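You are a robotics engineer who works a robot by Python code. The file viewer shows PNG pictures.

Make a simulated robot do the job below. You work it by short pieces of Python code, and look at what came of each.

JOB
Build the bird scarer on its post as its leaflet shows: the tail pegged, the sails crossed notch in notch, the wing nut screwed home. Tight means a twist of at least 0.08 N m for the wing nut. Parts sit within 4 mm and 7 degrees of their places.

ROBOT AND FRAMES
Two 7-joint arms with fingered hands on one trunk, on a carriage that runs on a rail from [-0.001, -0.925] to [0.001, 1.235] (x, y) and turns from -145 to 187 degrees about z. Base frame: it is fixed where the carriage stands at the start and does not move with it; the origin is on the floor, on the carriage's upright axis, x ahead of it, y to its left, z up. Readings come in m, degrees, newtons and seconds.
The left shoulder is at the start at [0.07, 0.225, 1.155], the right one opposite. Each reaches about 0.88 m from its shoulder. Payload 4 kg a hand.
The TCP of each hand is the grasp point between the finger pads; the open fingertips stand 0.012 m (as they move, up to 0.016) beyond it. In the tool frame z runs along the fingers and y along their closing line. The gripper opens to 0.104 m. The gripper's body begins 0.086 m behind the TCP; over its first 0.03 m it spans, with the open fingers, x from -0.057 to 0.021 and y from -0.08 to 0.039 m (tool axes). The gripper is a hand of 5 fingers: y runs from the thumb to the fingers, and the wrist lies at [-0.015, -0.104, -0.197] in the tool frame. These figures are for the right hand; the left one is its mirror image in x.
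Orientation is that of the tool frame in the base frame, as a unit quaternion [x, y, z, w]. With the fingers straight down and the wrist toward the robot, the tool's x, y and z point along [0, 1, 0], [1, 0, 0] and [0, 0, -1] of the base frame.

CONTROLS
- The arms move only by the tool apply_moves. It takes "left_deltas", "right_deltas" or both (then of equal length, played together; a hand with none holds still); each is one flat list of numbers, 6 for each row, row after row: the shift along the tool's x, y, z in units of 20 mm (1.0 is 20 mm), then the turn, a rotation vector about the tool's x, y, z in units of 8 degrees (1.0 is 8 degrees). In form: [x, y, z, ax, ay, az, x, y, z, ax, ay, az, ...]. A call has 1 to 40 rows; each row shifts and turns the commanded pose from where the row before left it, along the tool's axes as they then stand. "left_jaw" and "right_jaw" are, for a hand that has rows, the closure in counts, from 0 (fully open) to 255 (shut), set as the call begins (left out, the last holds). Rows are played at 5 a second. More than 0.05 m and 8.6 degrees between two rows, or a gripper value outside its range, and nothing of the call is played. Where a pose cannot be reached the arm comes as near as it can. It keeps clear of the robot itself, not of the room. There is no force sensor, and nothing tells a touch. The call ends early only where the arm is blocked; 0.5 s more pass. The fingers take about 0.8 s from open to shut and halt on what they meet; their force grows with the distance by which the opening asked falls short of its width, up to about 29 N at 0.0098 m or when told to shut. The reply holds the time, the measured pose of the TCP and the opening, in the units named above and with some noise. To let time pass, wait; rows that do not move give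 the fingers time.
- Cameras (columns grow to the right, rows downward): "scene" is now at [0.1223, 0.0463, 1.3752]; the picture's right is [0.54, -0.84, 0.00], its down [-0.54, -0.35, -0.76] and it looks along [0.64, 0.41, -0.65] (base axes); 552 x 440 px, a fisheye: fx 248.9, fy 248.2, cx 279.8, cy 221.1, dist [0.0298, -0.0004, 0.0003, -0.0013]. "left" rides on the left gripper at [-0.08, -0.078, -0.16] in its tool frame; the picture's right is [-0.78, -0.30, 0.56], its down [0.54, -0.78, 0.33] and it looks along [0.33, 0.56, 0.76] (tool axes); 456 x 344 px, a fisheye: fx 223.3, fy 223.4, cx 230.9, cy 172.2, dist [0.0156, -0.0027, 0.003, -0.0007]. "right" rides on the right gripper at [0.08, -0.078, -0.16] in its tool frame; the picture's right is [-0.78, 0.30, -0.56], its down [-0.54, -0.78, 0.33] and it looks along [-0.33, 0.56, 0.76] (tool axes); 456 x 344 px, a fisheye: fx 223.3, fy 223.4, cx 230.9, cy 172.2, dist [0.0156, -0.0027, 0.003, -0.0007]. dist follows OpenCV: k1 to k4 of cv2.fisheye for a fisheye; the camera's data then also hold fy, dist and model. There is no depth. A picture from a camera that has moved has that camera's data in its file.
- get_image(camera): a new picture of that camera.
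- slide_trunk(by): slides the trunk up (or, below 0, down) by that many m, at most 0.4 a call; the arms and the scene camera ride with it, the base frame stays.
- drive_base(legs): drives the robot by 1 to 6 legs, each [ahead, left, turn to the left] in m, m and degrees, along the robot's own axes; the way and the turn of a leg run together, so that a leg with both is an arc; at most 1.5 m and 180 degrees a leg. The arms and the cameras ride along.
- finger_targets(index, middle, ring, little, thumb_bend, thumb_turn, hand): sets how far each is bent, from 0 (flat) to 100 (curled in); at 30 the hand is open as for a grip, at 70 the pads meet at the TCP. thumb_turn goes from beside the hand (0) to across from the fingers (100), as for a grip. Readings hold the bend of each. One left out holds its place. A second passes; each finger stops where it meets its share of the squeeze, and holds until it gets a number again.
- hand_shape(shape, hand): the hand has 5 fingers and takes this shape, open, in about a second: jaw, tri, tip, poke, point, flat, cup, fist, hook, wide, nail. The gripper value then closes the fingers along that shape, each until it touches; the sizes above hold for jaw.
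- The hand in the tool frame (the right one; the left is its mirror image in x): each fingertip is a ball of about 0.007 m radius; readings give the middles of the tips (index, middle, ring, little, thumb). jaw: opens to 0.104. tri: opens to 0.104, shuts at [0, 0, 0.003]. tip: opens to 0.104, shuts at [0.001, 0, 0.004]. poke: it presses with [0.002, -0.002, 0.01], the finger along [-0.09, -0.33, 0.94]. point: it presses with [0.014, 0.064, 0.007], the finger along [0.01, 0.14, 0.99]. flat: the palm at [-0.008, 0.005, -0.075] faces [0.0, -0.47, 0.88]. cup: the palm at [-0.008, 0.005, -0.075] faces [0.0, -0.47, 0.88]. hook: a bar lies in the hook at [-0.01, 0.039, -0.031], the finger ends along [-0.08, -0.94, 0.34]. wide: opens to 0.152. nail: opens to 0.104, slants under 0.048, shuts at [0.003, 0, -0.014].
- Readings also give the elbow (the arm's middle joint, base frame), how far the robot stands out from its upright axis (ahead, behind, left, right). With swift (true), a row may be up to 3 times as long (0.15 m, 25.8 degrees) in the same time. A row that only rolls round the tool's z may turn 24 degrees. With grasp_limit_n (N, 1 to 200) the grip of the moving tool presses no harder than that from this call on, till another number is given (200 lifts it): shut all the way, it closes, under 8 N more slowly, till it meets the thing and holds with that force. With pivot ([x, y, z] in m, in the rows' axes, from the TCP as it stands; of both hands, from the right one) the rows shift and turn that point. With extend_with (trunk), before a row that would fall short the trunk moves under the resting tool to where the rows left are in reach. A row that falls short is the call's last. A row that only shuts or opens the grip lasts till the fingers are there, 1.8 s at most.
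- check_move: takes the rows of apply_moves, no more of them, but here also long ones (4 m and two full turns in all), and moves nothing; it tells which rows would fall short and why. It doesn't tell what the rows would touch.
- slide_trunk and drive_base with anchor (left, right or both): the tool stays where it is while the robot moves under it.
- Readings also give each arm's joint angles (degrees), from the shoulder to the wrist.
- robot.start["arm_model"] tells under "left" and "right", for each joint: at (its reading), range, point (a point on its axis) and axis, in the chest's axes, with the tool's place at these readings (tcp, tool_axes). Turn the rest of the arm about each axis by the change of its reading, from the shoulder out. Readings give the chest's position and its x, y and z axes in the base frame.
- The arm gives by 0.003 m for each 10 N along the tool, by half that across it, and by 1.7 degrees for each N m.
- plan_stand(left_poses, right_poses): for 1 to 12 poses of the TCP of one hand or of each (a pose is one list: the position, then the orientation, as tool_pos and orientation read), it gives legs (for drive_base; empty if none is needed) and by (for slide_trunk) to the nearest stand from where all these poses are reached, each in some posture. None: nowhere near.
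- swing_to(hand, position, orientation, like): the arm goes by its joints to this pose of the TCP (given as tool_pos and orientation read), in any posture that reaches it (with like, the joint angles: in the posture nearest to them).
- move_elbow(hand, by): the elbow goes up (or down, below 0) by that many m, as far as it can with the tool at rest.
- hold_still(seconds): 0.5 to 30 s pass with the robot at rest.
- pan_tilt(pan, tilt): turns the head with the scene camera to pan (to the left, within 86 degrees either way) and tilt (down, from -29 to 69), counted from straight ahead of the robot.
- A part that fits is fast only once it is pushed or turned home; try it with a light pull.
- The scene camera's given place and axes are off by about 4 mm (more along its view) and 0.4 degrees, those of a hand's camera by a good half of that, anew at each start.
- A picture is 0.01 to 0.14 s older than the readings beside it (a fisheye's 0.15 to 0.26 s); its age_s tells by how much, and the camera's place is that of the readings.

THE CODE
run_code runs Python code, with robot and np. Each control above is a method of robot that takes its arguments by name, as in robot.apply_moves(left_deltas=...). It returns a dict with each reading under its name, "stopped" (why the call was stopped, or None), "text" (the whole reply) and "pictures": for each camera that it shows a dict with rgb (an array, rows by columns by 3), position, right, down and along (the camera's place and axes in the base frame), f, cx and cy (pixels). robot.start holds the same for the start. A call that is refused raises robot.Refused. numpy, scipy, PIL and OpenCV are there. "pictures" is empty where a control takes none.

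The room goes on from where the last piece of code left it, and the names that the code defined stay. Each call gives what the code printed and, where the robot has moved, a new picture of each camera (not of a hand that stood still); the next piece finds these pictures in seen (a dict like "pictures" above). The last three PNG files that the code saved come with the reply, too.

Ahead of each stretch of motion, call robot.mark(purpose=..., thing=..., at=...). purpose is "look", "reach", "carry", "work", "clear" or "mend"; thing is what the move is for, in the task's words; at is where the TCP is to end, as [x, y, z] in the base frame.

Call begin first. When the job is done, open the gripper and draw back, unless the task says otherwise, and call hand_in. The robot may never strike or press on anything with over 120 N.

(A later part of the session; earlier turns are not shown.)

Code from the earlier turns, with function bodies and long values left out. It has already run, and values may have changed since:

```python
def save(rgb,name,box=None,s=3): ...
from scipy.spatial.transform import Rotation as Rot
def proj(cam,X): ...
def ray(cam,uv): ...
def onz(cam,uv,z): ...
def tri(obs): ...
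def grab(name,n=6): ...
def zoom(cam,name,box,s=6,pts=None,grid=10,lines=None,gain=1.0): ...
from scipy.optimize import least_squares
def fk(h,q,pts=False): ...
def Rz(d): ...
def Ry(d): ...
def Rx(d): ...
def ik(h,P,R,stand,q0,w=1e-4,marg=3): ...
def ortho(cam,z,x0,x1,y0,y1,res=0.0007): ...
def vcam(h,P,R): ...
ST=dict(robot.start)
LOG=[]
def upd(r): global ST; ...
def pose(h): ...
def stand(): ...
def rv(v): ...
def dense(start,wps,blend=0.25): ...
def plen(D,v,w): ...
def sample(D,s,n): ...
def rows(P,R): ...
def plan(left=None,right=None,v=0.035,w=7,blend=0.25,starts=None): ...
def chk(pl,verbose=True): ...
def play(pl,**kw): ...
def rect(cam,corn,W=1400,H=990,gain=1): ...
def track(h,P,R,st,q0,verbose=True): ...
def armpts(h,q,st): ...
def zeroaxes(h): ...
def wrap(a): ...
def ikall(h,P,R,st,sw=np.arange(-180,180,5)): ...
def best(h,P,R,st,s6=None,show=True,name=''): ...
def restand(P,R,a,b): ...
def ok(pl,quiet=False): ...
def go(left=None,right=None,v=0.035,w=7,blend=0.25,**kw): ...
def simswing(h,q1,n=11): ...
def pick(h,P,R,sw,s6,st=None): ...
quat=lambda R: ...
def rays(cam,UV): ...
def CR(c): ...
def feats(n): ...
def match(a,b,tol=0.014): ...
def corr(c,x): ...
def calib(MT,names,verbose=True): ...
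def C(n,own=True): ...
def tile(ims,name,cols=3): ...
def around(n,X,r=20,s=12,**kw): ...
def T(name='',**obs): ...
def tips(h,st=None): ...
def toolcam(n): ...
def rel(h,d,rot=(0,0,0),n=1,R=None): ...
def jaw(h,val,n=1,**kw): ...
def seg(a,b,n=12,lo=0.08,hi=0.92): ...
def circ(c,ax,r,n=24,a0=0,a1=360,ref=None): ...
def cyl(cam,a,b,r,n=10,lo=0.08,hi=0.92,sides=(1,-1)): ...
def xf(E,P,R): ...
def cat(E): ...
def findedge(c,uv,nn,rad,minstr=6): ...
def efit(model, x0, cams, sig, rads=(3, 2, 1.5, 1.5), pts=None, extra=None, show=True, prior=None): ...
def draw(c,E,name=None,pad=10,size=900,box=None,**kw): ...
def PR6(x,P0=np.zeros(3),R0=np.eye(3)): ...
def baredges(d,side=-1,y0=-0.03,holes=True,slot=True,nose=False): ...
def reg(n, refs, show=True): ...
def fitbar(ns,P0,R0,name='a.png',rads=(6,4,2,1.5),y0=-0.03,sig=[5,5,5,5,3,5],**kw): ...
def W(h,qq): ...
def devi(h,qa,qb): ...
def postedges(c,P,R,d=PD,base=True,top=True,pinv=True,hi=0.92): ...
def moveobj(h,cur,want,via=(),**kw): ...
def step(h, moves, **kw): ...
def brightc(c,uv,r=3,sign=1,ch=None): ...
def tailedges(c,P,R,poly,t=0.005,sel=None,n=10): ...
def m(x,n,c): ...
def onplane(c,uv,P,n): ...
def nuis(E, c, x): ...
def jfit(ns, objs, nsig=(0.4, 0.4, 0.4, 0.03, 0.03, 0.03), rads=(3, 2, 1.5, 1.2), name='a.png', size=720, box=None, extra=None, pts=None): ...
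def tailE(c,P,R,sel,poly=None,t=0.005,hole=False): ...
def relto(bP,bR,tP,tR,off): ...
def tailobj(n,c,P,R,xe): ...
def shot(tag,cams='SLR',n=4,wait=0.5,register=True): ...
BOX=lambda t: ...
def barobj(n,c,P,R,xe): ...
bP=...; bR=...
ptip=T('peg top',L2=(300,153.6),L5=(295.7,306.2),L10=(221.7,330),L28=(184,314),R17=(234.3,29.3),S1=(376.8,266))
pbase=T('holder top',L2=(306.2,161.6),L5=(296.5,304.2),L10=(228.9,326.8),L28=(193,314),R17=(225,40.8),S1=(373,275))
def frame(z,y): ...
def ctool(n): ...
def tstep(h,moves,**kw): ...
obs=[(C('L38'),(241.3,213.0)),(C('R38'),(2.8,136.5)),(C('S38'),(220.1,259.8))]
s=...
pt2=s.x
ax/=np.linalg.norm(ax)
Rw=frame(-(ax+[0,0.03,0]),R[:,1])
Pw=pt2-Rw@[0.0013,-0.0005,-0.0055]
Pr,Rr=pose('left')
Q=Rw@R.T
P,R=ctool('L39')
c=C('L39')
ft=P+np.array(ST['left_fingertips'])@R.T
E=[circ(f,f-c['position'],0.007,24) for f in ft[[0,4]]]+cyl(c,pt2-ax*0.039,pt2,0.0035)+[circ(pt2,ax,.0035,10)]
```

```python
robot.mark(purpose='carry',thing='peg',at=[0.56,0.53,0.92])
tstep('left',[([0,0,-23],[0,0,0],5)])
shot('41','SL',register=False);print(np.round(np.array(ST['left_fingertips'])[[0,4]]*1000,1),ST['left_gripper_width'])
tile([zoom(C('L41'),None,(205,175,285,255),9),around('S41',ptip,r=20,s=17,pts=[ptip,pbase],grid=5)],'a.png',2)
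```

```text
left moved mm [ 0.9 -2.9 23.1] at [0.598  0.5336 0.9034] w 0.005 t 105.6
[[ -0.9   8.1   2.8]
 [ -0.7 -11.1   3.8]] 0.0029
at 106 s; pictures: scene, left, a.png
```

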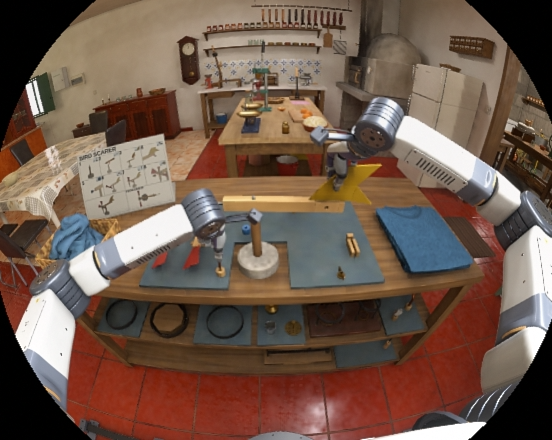

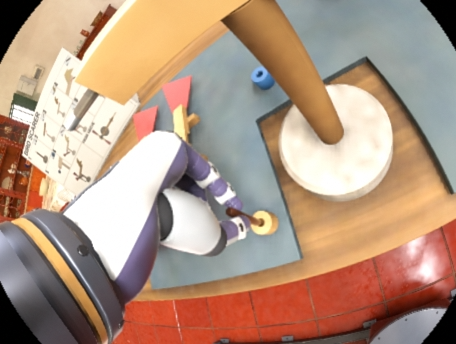

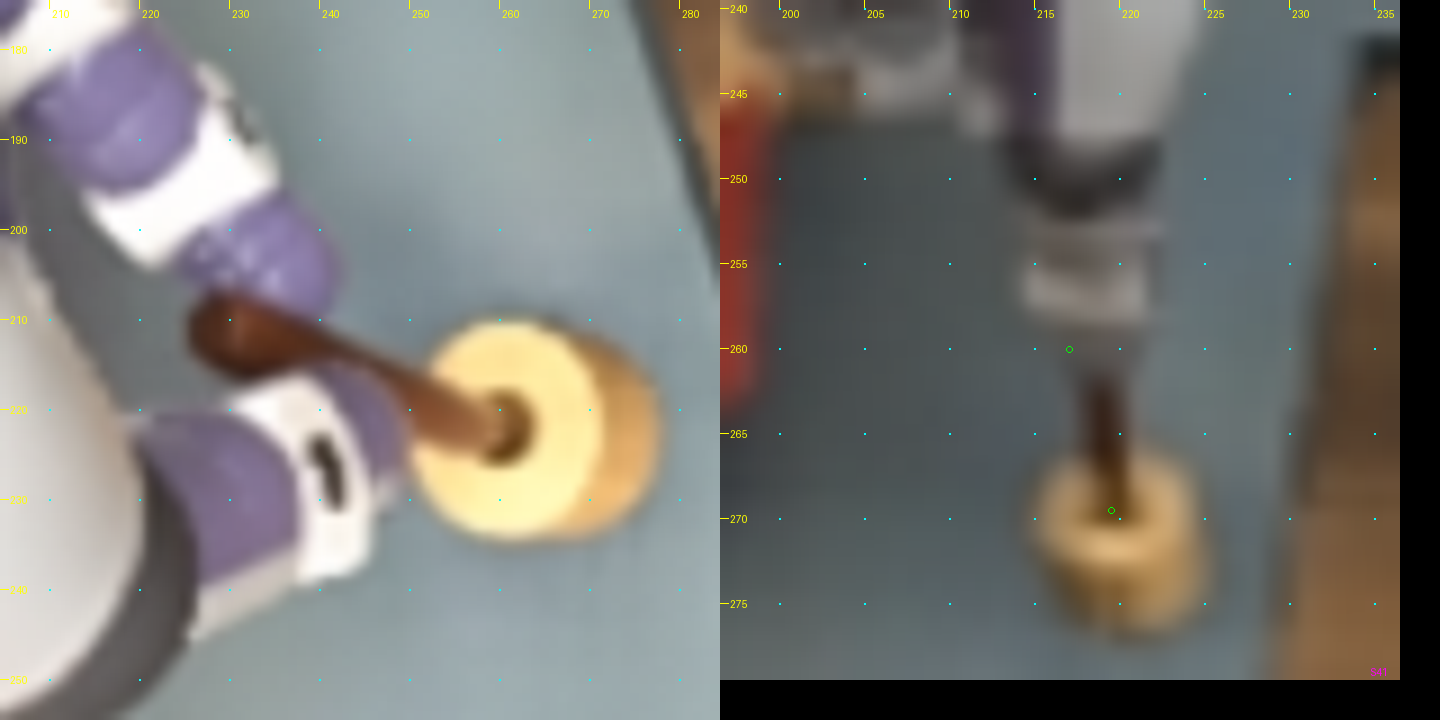

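```python
P,R=pose('left');RI=frame([1,0,0],Rx(55)@[0,0,1])
Rm=Rot.from_rotvec(Rot.from_matrix(RI@R.T).as_rotvec()*0.6).as_matrix()@R
robot.mark(purpose='carry',thing='peg',at=[0.563,0.255,1.027])
go(left=[(P+[-0.004,0,0.006],R),([0.53,0.525,0.93],R),([0.52,0.40,0.99],Rm),([0.535,0.27,1.025],RI),([0.563,0.255,1.027],RI)],v=0.025,w=6,blend=0.06)
shot('42');print(np.round(np.array(ST['left_fingertips'])[[0,4]]*1000,1),ST['left_gripper_width'])
tile([around(n,[0.60,0.255,1.027],r=r,s=350/r,grid=10) for n,r in (('L42',45),('R42',45),('S42',30))],'a.png',2)
```

```text
left at [0.5636 0.2564 1.0288] err mm [0.6 1.4 1.8] deg [-0.2 -0.  -0. ] w 0.0029 q [  83.    1. -114.  100.  -41.  -76.   59.]
S42 1118 [-0.85  0.11 -0.32  0.03  0.   -0.07] [0.37 0.16 0.3  0.01 0.01 0.01]
L42 312 [ 1.3  -0.56 -0.41 -0.    0.01 -0.04] [0.72 0.51 0.77 0.02 0.02 0.04]
R42 592 [ 0.09 -0.55  1.31  0.02 -0.02 -0.07] [0.25 0.35 0.39 0.02 0.01 0.01]
[[ -0.9   8.1   2.8]
 [ -1.4 -12.2   2.6]] 0.0052
at 112 s; pictures: scene, left, a.png
```

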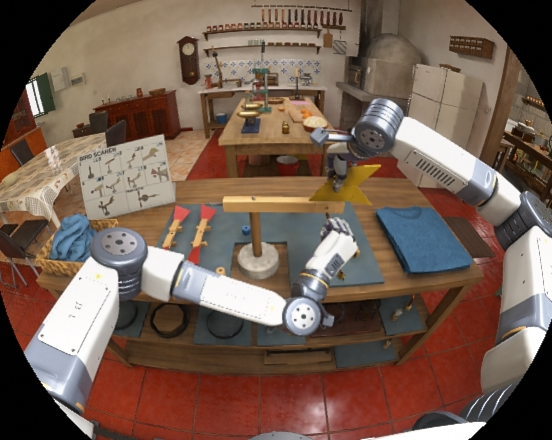

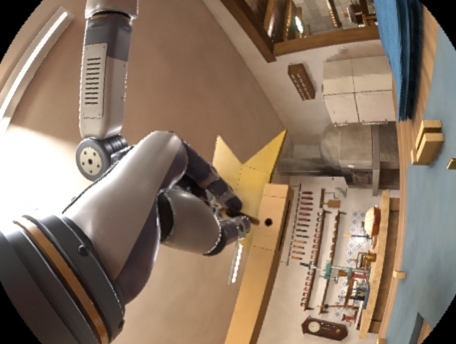

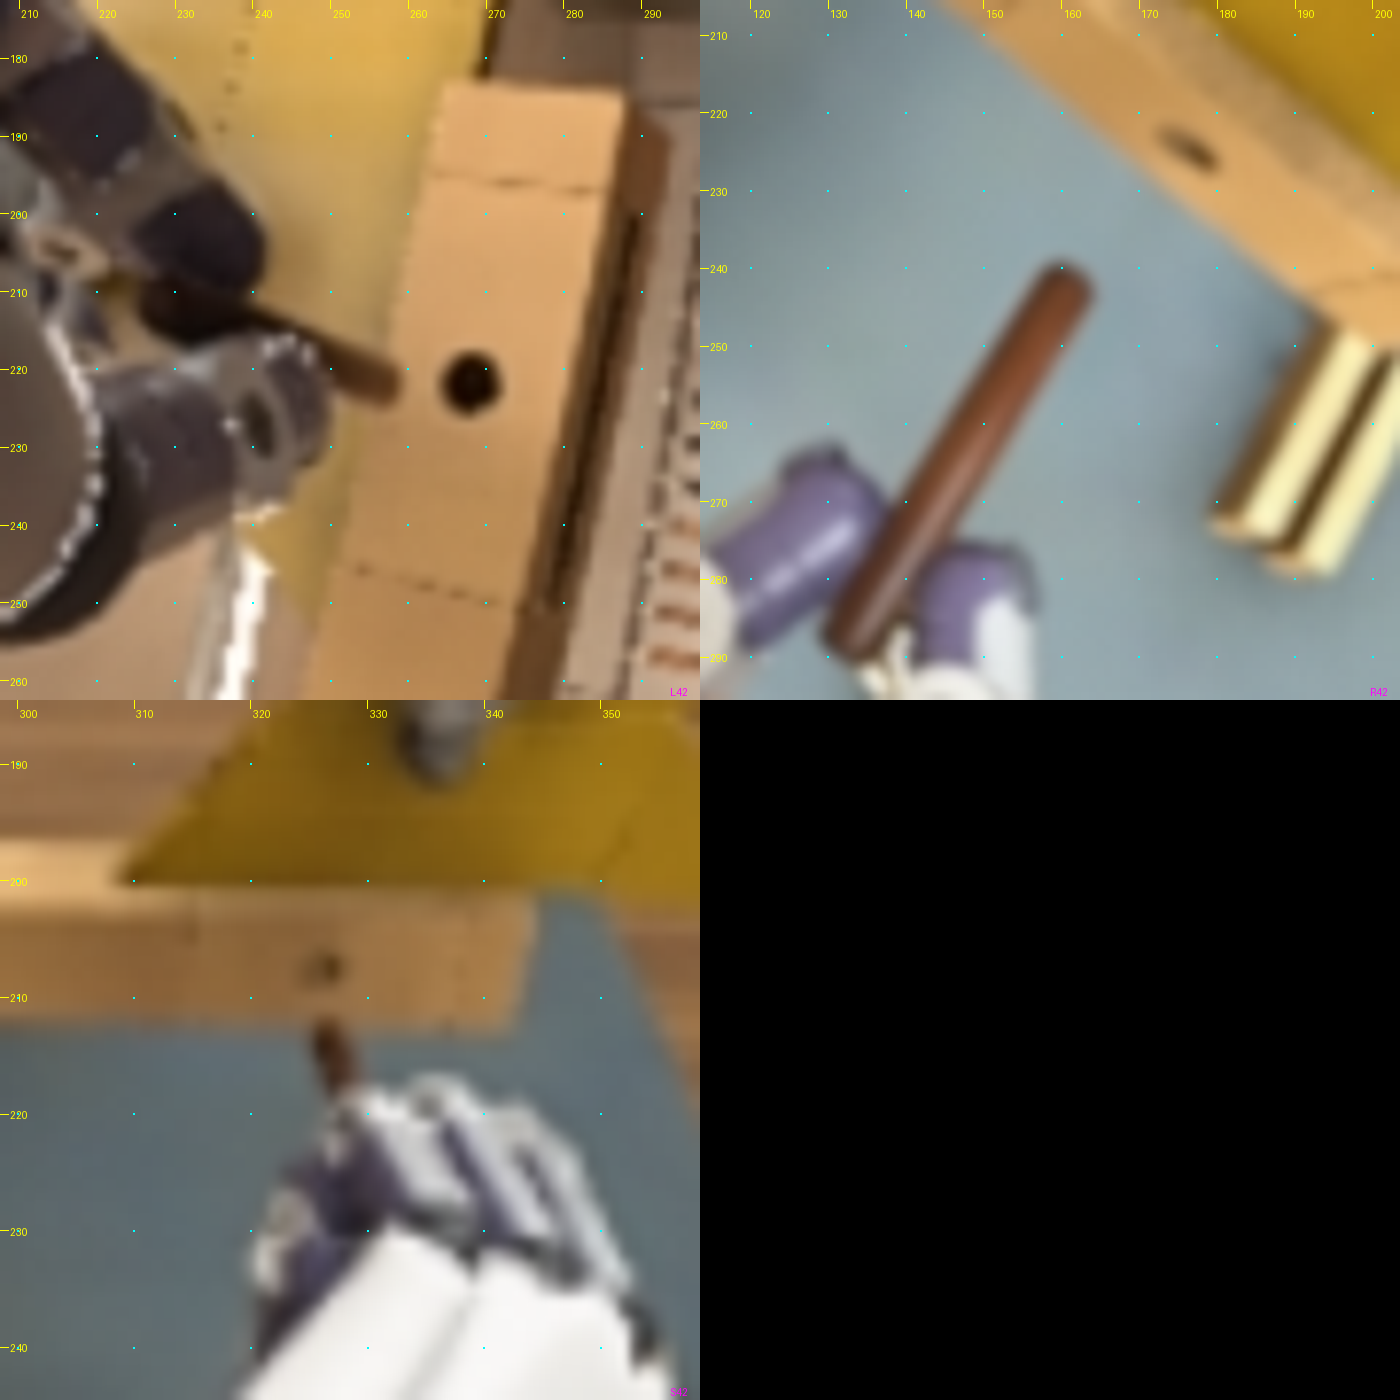

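```python
gt=T('peg tip',L42=(256.6,221.7),R42=(161.5,241),S42=(326.3,213))
gb=T('peg back',L42=(229,211.3),R42=(131.7,288.5))
print('len',np.linalg.norm(gt-gb),(gt-gb)/np.linalg.norm(gt-gb))
T('hole',L42=(268,221.8),R42=(176.5,224.6),S42=(326.2,207.5))
def barobj2(n,c,P,R,xe):
    cl=R.T@(c['position']-P);side=np.sign(cl[0]);w,h=.0121,.0151
    if cl[2]<0:
        E=[seg([side*w,-.03,h],[side*w,-.13,h],14),seg([side*w,-.03,-h],[side*w,-.225,-h],24,0,.97),seg([-side*w,-.03,-h],[-side*w,-.225,-h],14,0,.97),seg([side*w,-.225,h],[side*w,-.225,-h],8,.15,.85),seg([side*w,-.225,-h],[-side*w,-.225,-h],4,.2,.8)]
        if HOLE: E+=[circ([side*.012,-.18,0],[1,0,0],.0040,20)]
        return xf(E,P,R)
    E=barobj(n,c,P,R,xe)
    return E if HOLE and n[0]=='R' else E[:-1]
PEG=dict(L=(0.002,0.012),R=(0.007,0.036),S=(0.002,0.012))
def pegobj(n,c,P,R,xe):
    Lp,r,rt=(xe*1e-3 if len(xe) else (PL,PRAD,PRT));cl=dict(position=R.T@(c['position']-P));E=[]
    if n[0]=='R':
        E+=cyl(cl,[-PEG['R'][0],0,0],[-PEG['R'][1],0,0],r,12,0,1)+[circ([-Lp,0,0],[1,0,0],rt,5,130,230,ref=cl['position'])]
        if TIP: E+=[circ([0,0,0],[1,0,0],rt,5,-50,50,ref=cl['position'])]+cyl(cl,[-.001,0,0],[-.002,0,0],rt+.0002,2)
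    if n[0]=='L':
        if TIP: E+=[circ([0,0,0],[1,0,0],rt,9,-75,75,ref=cl['position'])]
        E+=cyl(cl,[-.006,0,0],[-.016,0,0],r,4,0,1)+[circ([-Lp+.001,0,0],[1,0,0],r-.0003,9,110,250,ref=cl['position'])]
    if n[0]=='S' and TIP: E+=cyl(cl,[-.004,0,0],[-.018,0,0],r,4,0,1)
    return xf(E,P,R)
HOLE=TIP=True
a=(gt-gb)/np.linalg.norm(gt-gb);gR=frame(np.cross(a,[0,1,0]),np.cross(np.cross(a,[0,1,0]),a));print(gR[:,0])
BX=lambda t:{'L'+t:(215,180,295,260),'R'+t:(120,210,205,295),'S'+t:(300,185,355,240)}
(bP,bR,_),(gP,gR,xe)=jfit(['L42','R42','S42'],[(bP,bR,[2,2,2,2,1,2],barobj2),(gt,gR,[2,2,2,.01,3,3],pegobj,[54,3.5,2.7],[3,.5,.5])],nsig=(.7,.7,.7,.04,.04,.04),rads=(2,1.5,1.2),box=BX('42'))
PL,PRAD,PRT=xe*1e-3
relto(bP,bR,gP,gR,[-.012,-.18,0])
```

```text
peg tip [0.6094 0.2581 1.0277] [[0.0, 0.3], [-0.0, -0.0], [0.8, -0.0]]
peg back [0.5551 0.2572 1.0254] [[0.0, 0.3], [0.2, 0.2]]
len 0.054391979155334995 [0.999  0.0157 0.042 ]
hole [0.6339 0.2541 1.0267] [[-0.0, -0.0], [-0.2, -0.2], [0.6, -0.0]]
[0.999  0.0157 0.042 ]
  L42 105 / 110 med 0.17;  R42 121 / 124 med 0.07;  S42 82 / 90 med 0.17;
 pose [0.6457 0.4345 1.0339] [ 2.23 -1.09 -0.06] []
 pose [0.6092 0.2586 1.028 ] [-0.04 -2.26  1.06] [55.2  3.7  3.1]
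rel mm [-24.42   3.99   1.64] deg [-2.23 -1.14  1.14]
at 112 s; pictures: a.png
```

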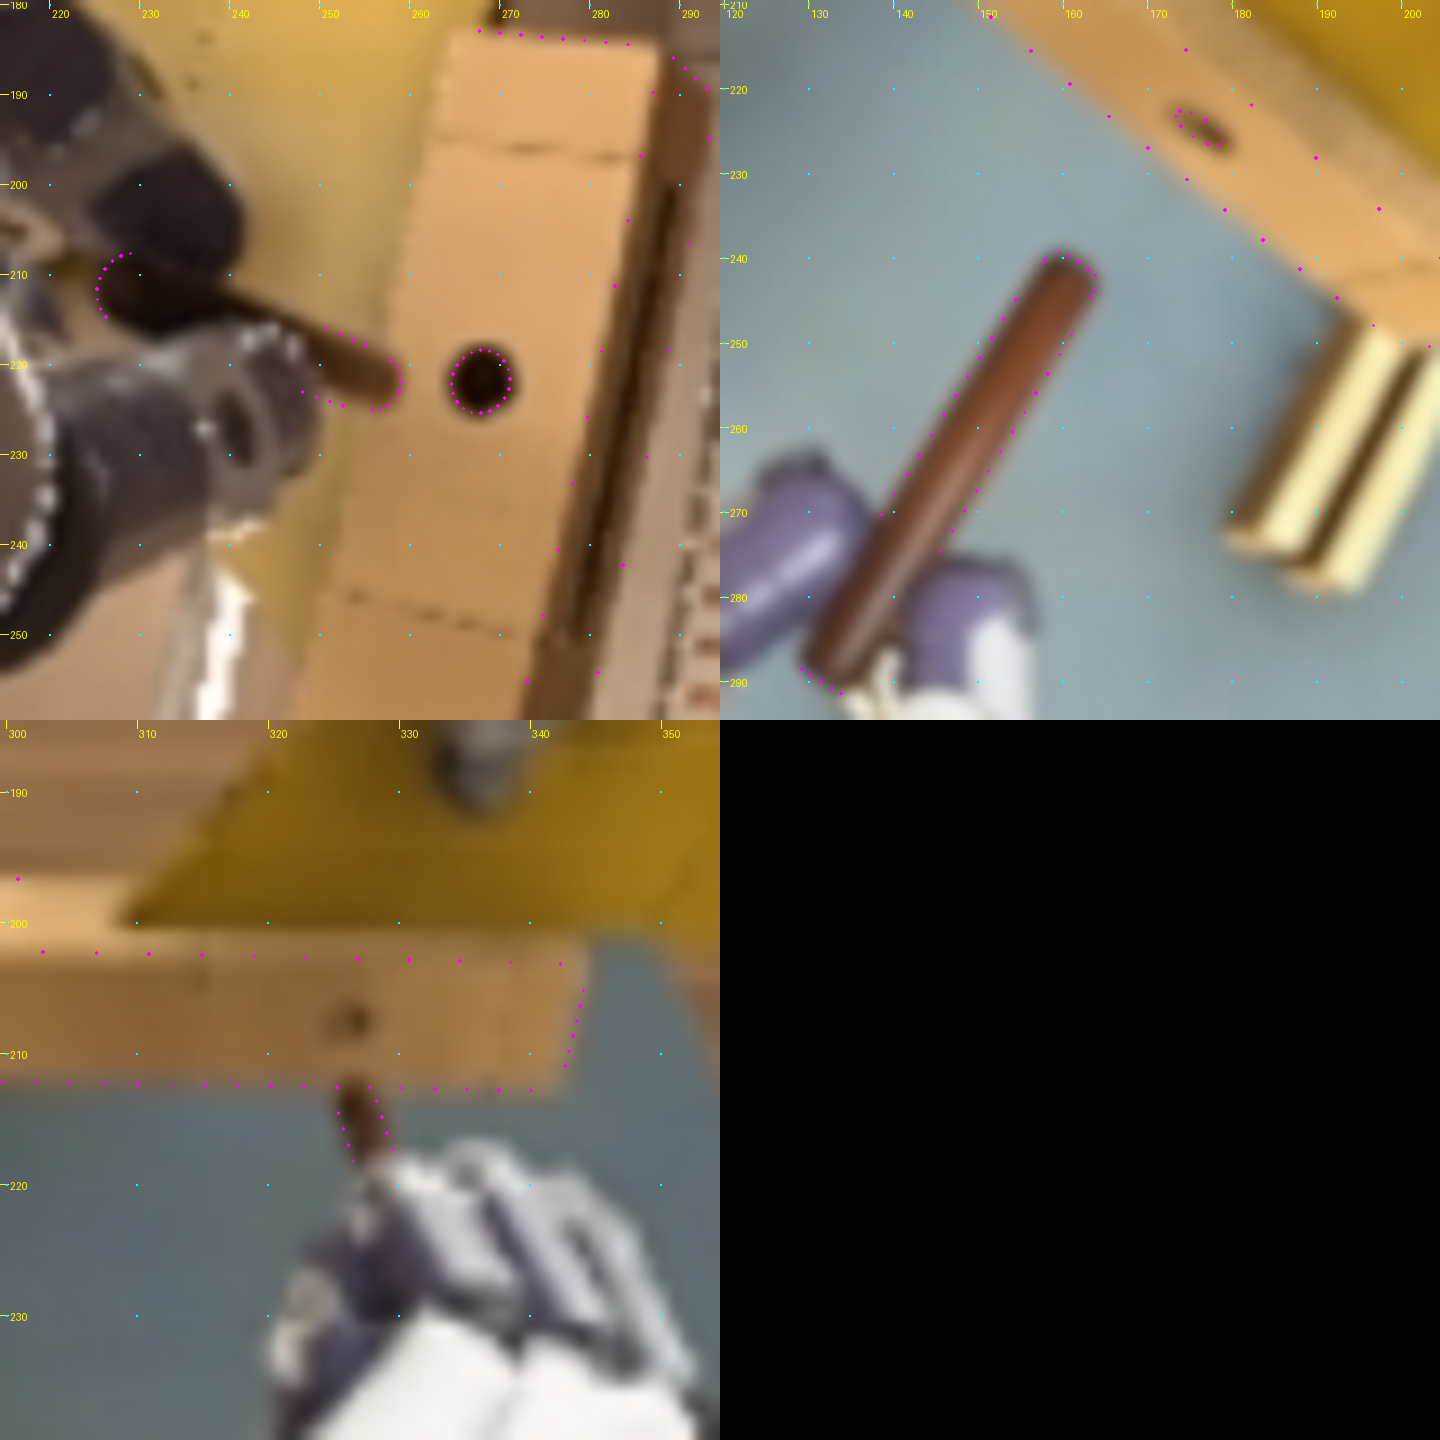

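```python
def align(gR,axis,k=0):
    a=gR[:,k];w=np.cross(a,axis);return Rot.from_rotvec(w/max(np.linalg.norm(w),1e-9)*np.arcsin(min(1,np.linalg.norm(w)))).as_matrix()@gR
want=(bP+bR@[-.015,-.1801,-0.0002],align(gR,bR[:,0]))
wp=moveobj('left',(gP,gR),want,via=[(bP+bR@[-.022,-.1801,-0.0002],want[1])])
robot.mark(purpose='carry',thing='peg into the side hole',at=wp[-1][0].tolist())
go(left=wp,v=0.006,w=1,blend=0)
shot('43');HOLE=False
(bP,bR,_),(gP,gR,xe)=jfit(['L43','R43','S43'],[(bP,bR,[.7,.7,.7,.3,.3,.3],barobj2),(*want,[2,2,2,.01,2,2],pegobj)],nsig=(.7,.7,.7,.04,.04,.04),rads=(2,1.5,1.2),box=BX('43'))
relto(bP,bR,gP,gR,[-.012,-.18,0])
```

```text
left at [0.5851 0.2526 1.0274] err mm [-0.  -1.  -0.8] deg [ 0.1  0.1 -0.1] w 0.0042 q [  84.    1. -113.   97.  -40.  -72.   63.]
S43 858 [-0.48  0.46 -0.    0.04 -0.01 -0.06] [0.4  0.19 0.33 0.01 0.02 0.01]
L43 258 [-0.11 -0.77 -0.69 -0.   -0.07 -0.08] [0.94 0.67 0.75 0.02 0.03 0.04]
R43 573 [-0.06 -0.66  1.08 -0.   -0.01 -0.06] [0.27 0.36 0.44 0.02 0.01 0.01]
  L43 82 / 90 med 0.1;  R43 111 / 114 med 0.07;  S43 85 / 90 med 0.16;
 pose [0.6453 0.4344 1.0343] [ 2.15 -1.11 -0.11] []
 pose [0.6294 0.2562 1.024 ] [0.11 3.6  2.7 ] []
rel mm [-3.76  1.54 -3.27] deg [-2.11  4.77  2.72]
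at 114 s; pictures: scene, left, a.png
```

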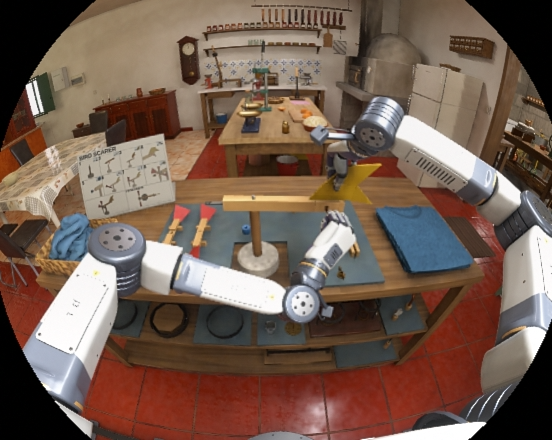

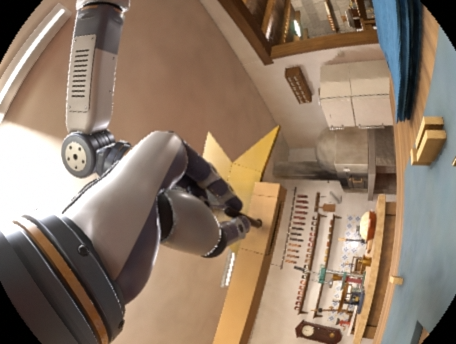

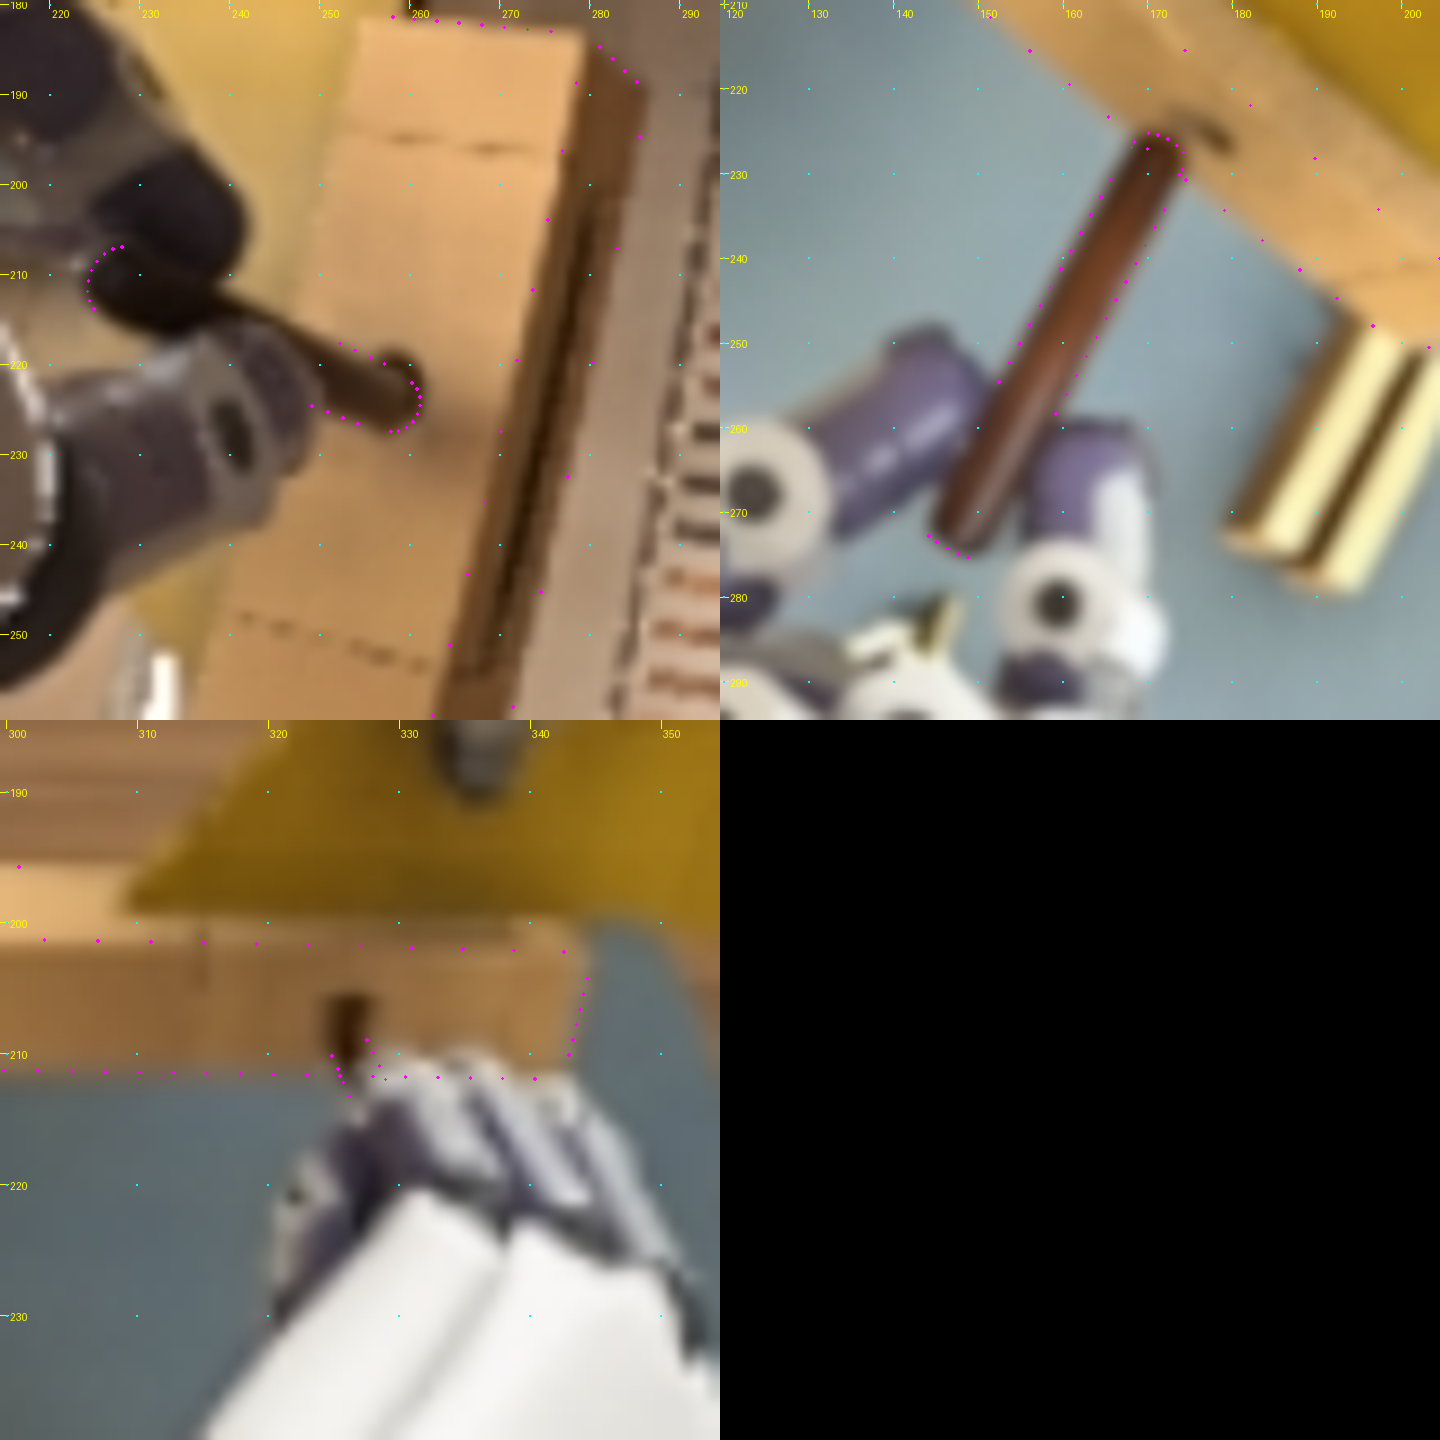

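```python
for l in LOG[-9:]: print(l['t'],l['left_gripper_width'],l['left_bend'],np.round(np.array(l['left_fingertips'])[[0,4]]*1000,1).tolist())
tile([zoom(C(n),None,(212,190,272,240),12,gain=g,grid=5) for n,g in (('L40',1),('L41',1),('L42',1.8),('L43',1.8))],'a.png',2)
```

```text
102.3 0.0206 [62.0, 93.0, 95.0, 96.0, 62.0, 100.0] [[0.1, 15.9, 4.5], [-0.3, -17.6, 2.7]]
103.6 0.0052 [68.0, 96.0, 98.0, 99.0, 67.0, 100.0] [[-0.9, 8.1, 2.8], [-0.1, -10.8, 3.9]]
104.1 0.0051 [69.0, 99.0, 100.0, 100.0, 67.0, 100.0] [[-0.9, 8.1, 2.8], [-0.1, -10.8, 3.9]]
105.6 0.005 [68.0, 99.0, 100.0, 100.0, 67.0, 100.0] [[-0.9, 8.1, 2.8], [-0.7, -11.1, 3.8]]
106.1 0.0029 [67.0, 99.0, 100.0, 100.0, 68.0, 100.0] [[-0.9, 8.1, 2.8], [-0.7, -11.1, 3.8]]
111.6 0.0029 [68.0, 98.0, 99.0, 100.0, 68.0, 100.0] [[-0.9, 8.1, 2.8], [-1.4, -12.2, 2.6]]
112.2 0.0052 [68.0, 95.0, 97.0, 98.0, 67.0, 100.0] [[-0.9, 8.1, 2.8], [-1.4, -12.2, 2.6]]
113.8 0.0042 [68.0, 96.0, 99.0, 99.0, 67.0, 100.0] [[-0.9, 8.1, 2.8], [-1.4, -12.2, 2.6]]
114.4 0.0042 [68.0, 96.0, 98.0, 99.0, 67.0, 100.0] [[-2.0, 7.9, 4.0], [-0.9, -11.2, 2.4]]
at 114 s; pictures: a.png
```

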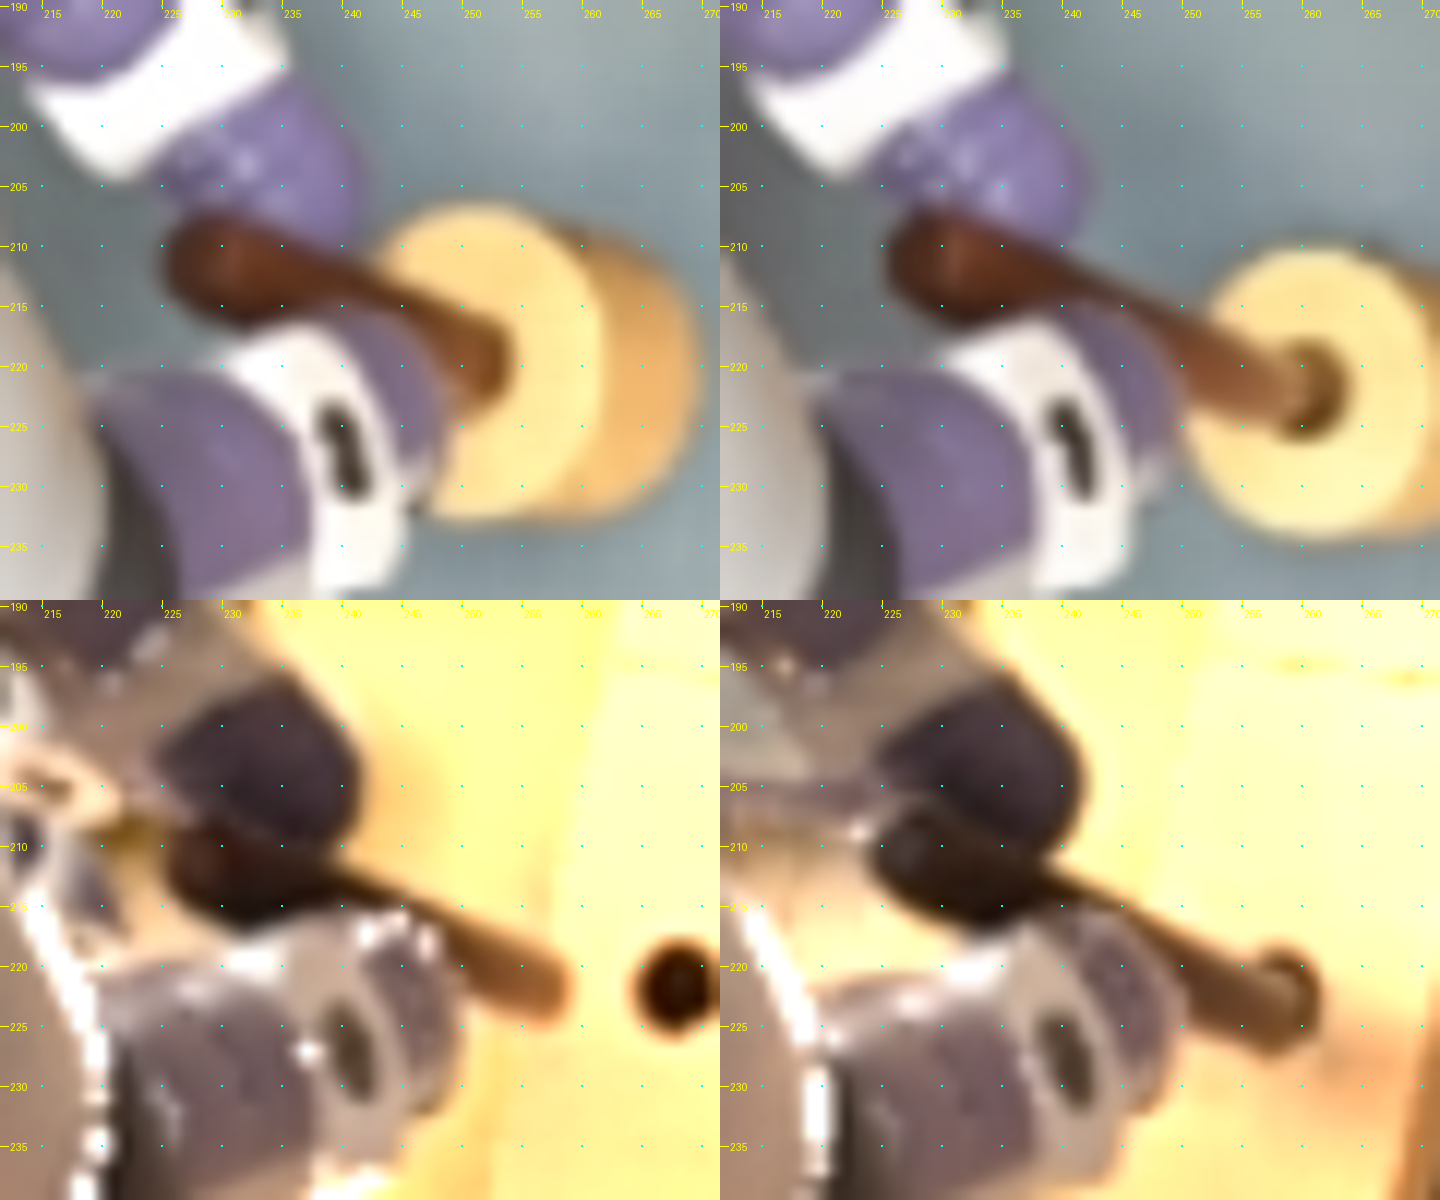

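```python
Rw=align(gR,bR[:,0])
want=(bP+bR@[-.008,-.1800,0.0],Rw)
wp=moveobj('left',(gP,gR),want,via=[(bP+bR@[-.0155,-.1800,0.0],Rw),(bP+bR@[-.0145,-.1800,0.0],Rw)])
P0,R0_=pose('left');mid=moveobj('left',(gP,gR),((gP+bP+bR@[-.0155,-.18,0])/2,align(gR,(gR[:,0]+bR[:,0])/np.linalg.norm(gR[:,0]+bR[:,0]))))
end1=moveobj('left',(gP,gR),(bP+bR@[-.0115,-.1800,0.0],Rw))
W_=[(P0,R0_)]+mid+wp[:2]+end1+wp[2:]
pl={'left':(np.array([w[0] for w in W_]),np.array([w[1] for w in W_]))}
if ok(pl): play(pl)
shot('44');TIP=False;PEG['R']=(0.010,0.036)
(bP,bR,_),(gP,gR,xe)=jfit(['L44','R44','S44'],[(bP,bR,[.7,.7,.7,.3,.3,.3],barobj2),(*want,[3,2,2,.01,3,3],pegobj)],nsig=(.7,.7,.7,.04,.04,.04),rads=(3,2,1.5,1.2),box=BX('44'))
relto(bP,bR,gP,gR,[-.012,-.18,0])
```

```text
left 5 rows ok
left at [0.5916 0.2532 1.028 ] err mm [-1.  -0.1  0.7] deg [-0.3  0.1  0.1] w 0.0051 q [  84.    2. -115.   94.  -47.  -70.   67.]
S44 839 [-0.59  0.47  0.09  0.04 -0.01 -0.06] [0.41 0.18 0.34 0.01 0.02 0.01]
L44 288 [ 0.07 -1.03  0.68 -0.08  0.02 -0.07] [0.89 0.7  0.76 0.02 0.03 0.04]
R44 622 [-0.46 -1.99  1.72 -0.04  0.01 -0.07] [0.25 0.36 0.35 0.02 0.01 0.01]
  L44 74 / 81 med 0.16;  R44 99 / 105 med 0.08;  S44 78 / 82 med 0.14;
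 pose [0.6455 0.4348 1.0345] [ 2.13 -1.15 -0.14] []
 pose [0.6377 0.2539 1.0278] [ 0.05 -1.21 -0.56] []
rel mm [ 4.47 -1.03  0.28] deg [-2.1  -0.07 -0.43]
at 116 s; pictures: scene, left, a.png
```

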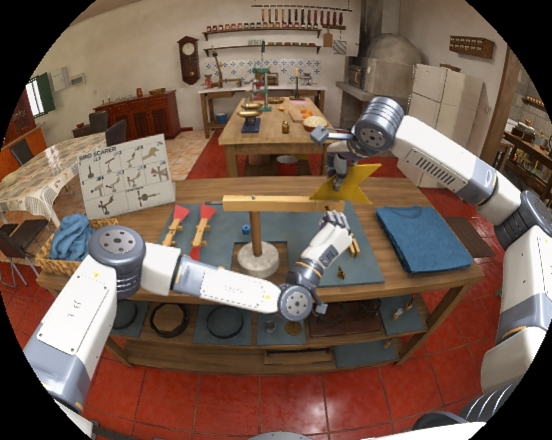

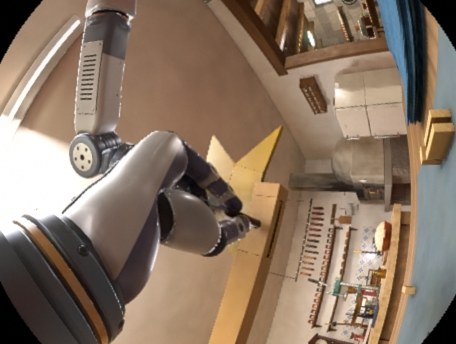

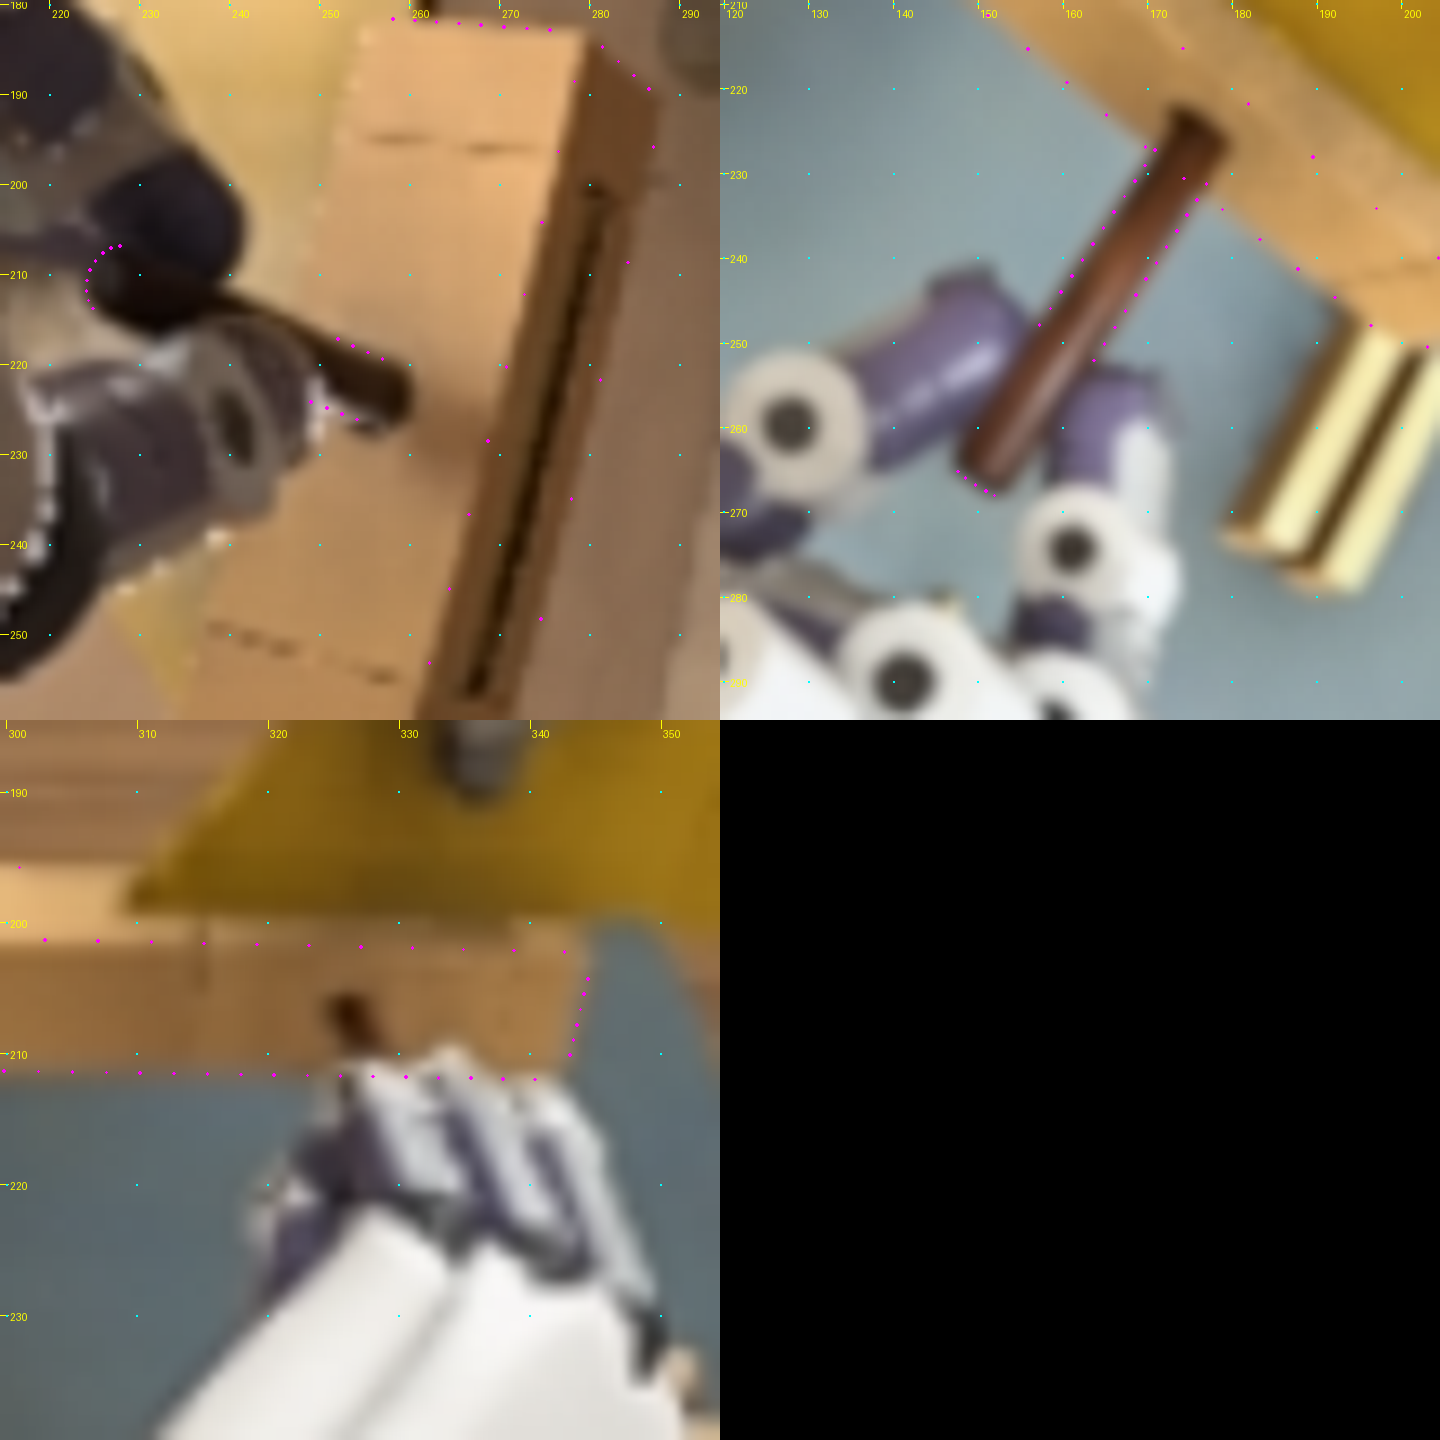

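```python
SEL={'S':[0,(2,.4,.9),3,4,5],'L':[3,4,5,(6,.1,.5)],'R':[0,(1,.1,.5),(4,.55,.9),5]}
(bP,bR,_),(tP,tR,xe)=jfit(['L44','R44','S44'],[(bP,bR,[.7,.7,.7,.3,.3,.3],barobj2),(bP+bR@[0,-.18,0],bR,[.4,2,2,2,1,.5],tailobj)],nsig=(.7,.7,.7,.04,.04,.04),rads=(3,2,1.5,1.2),box={'L44':(195,115,300,220),'R44':(135,170,275,290),'S44':(300,150,390,220)})
relto(bP,bR,tP,tR,[0,-.18,0])
tile([zoom(C(n),None,(300,185,355,220),12,grid=5) for n in ('S28','S29','S42','S44')],'b.png',2)
```

```text
L44 97 / 110 med 0.13;  R44 115 / 121 med 0.16;  S44 149 / 152 med 0.17;
 pose [0.6457 0.4348 1.0346] [ 2.14 -1.15 -0.12] []
 pose [0.6449 0.2557 1.0274] [ 2.81 -0.73  0.67] []
rel mm [-0.51  0.76 -0.54] deg [0.68 0.45 0.77]
at 116 s; pictures: a.png, b.png
```

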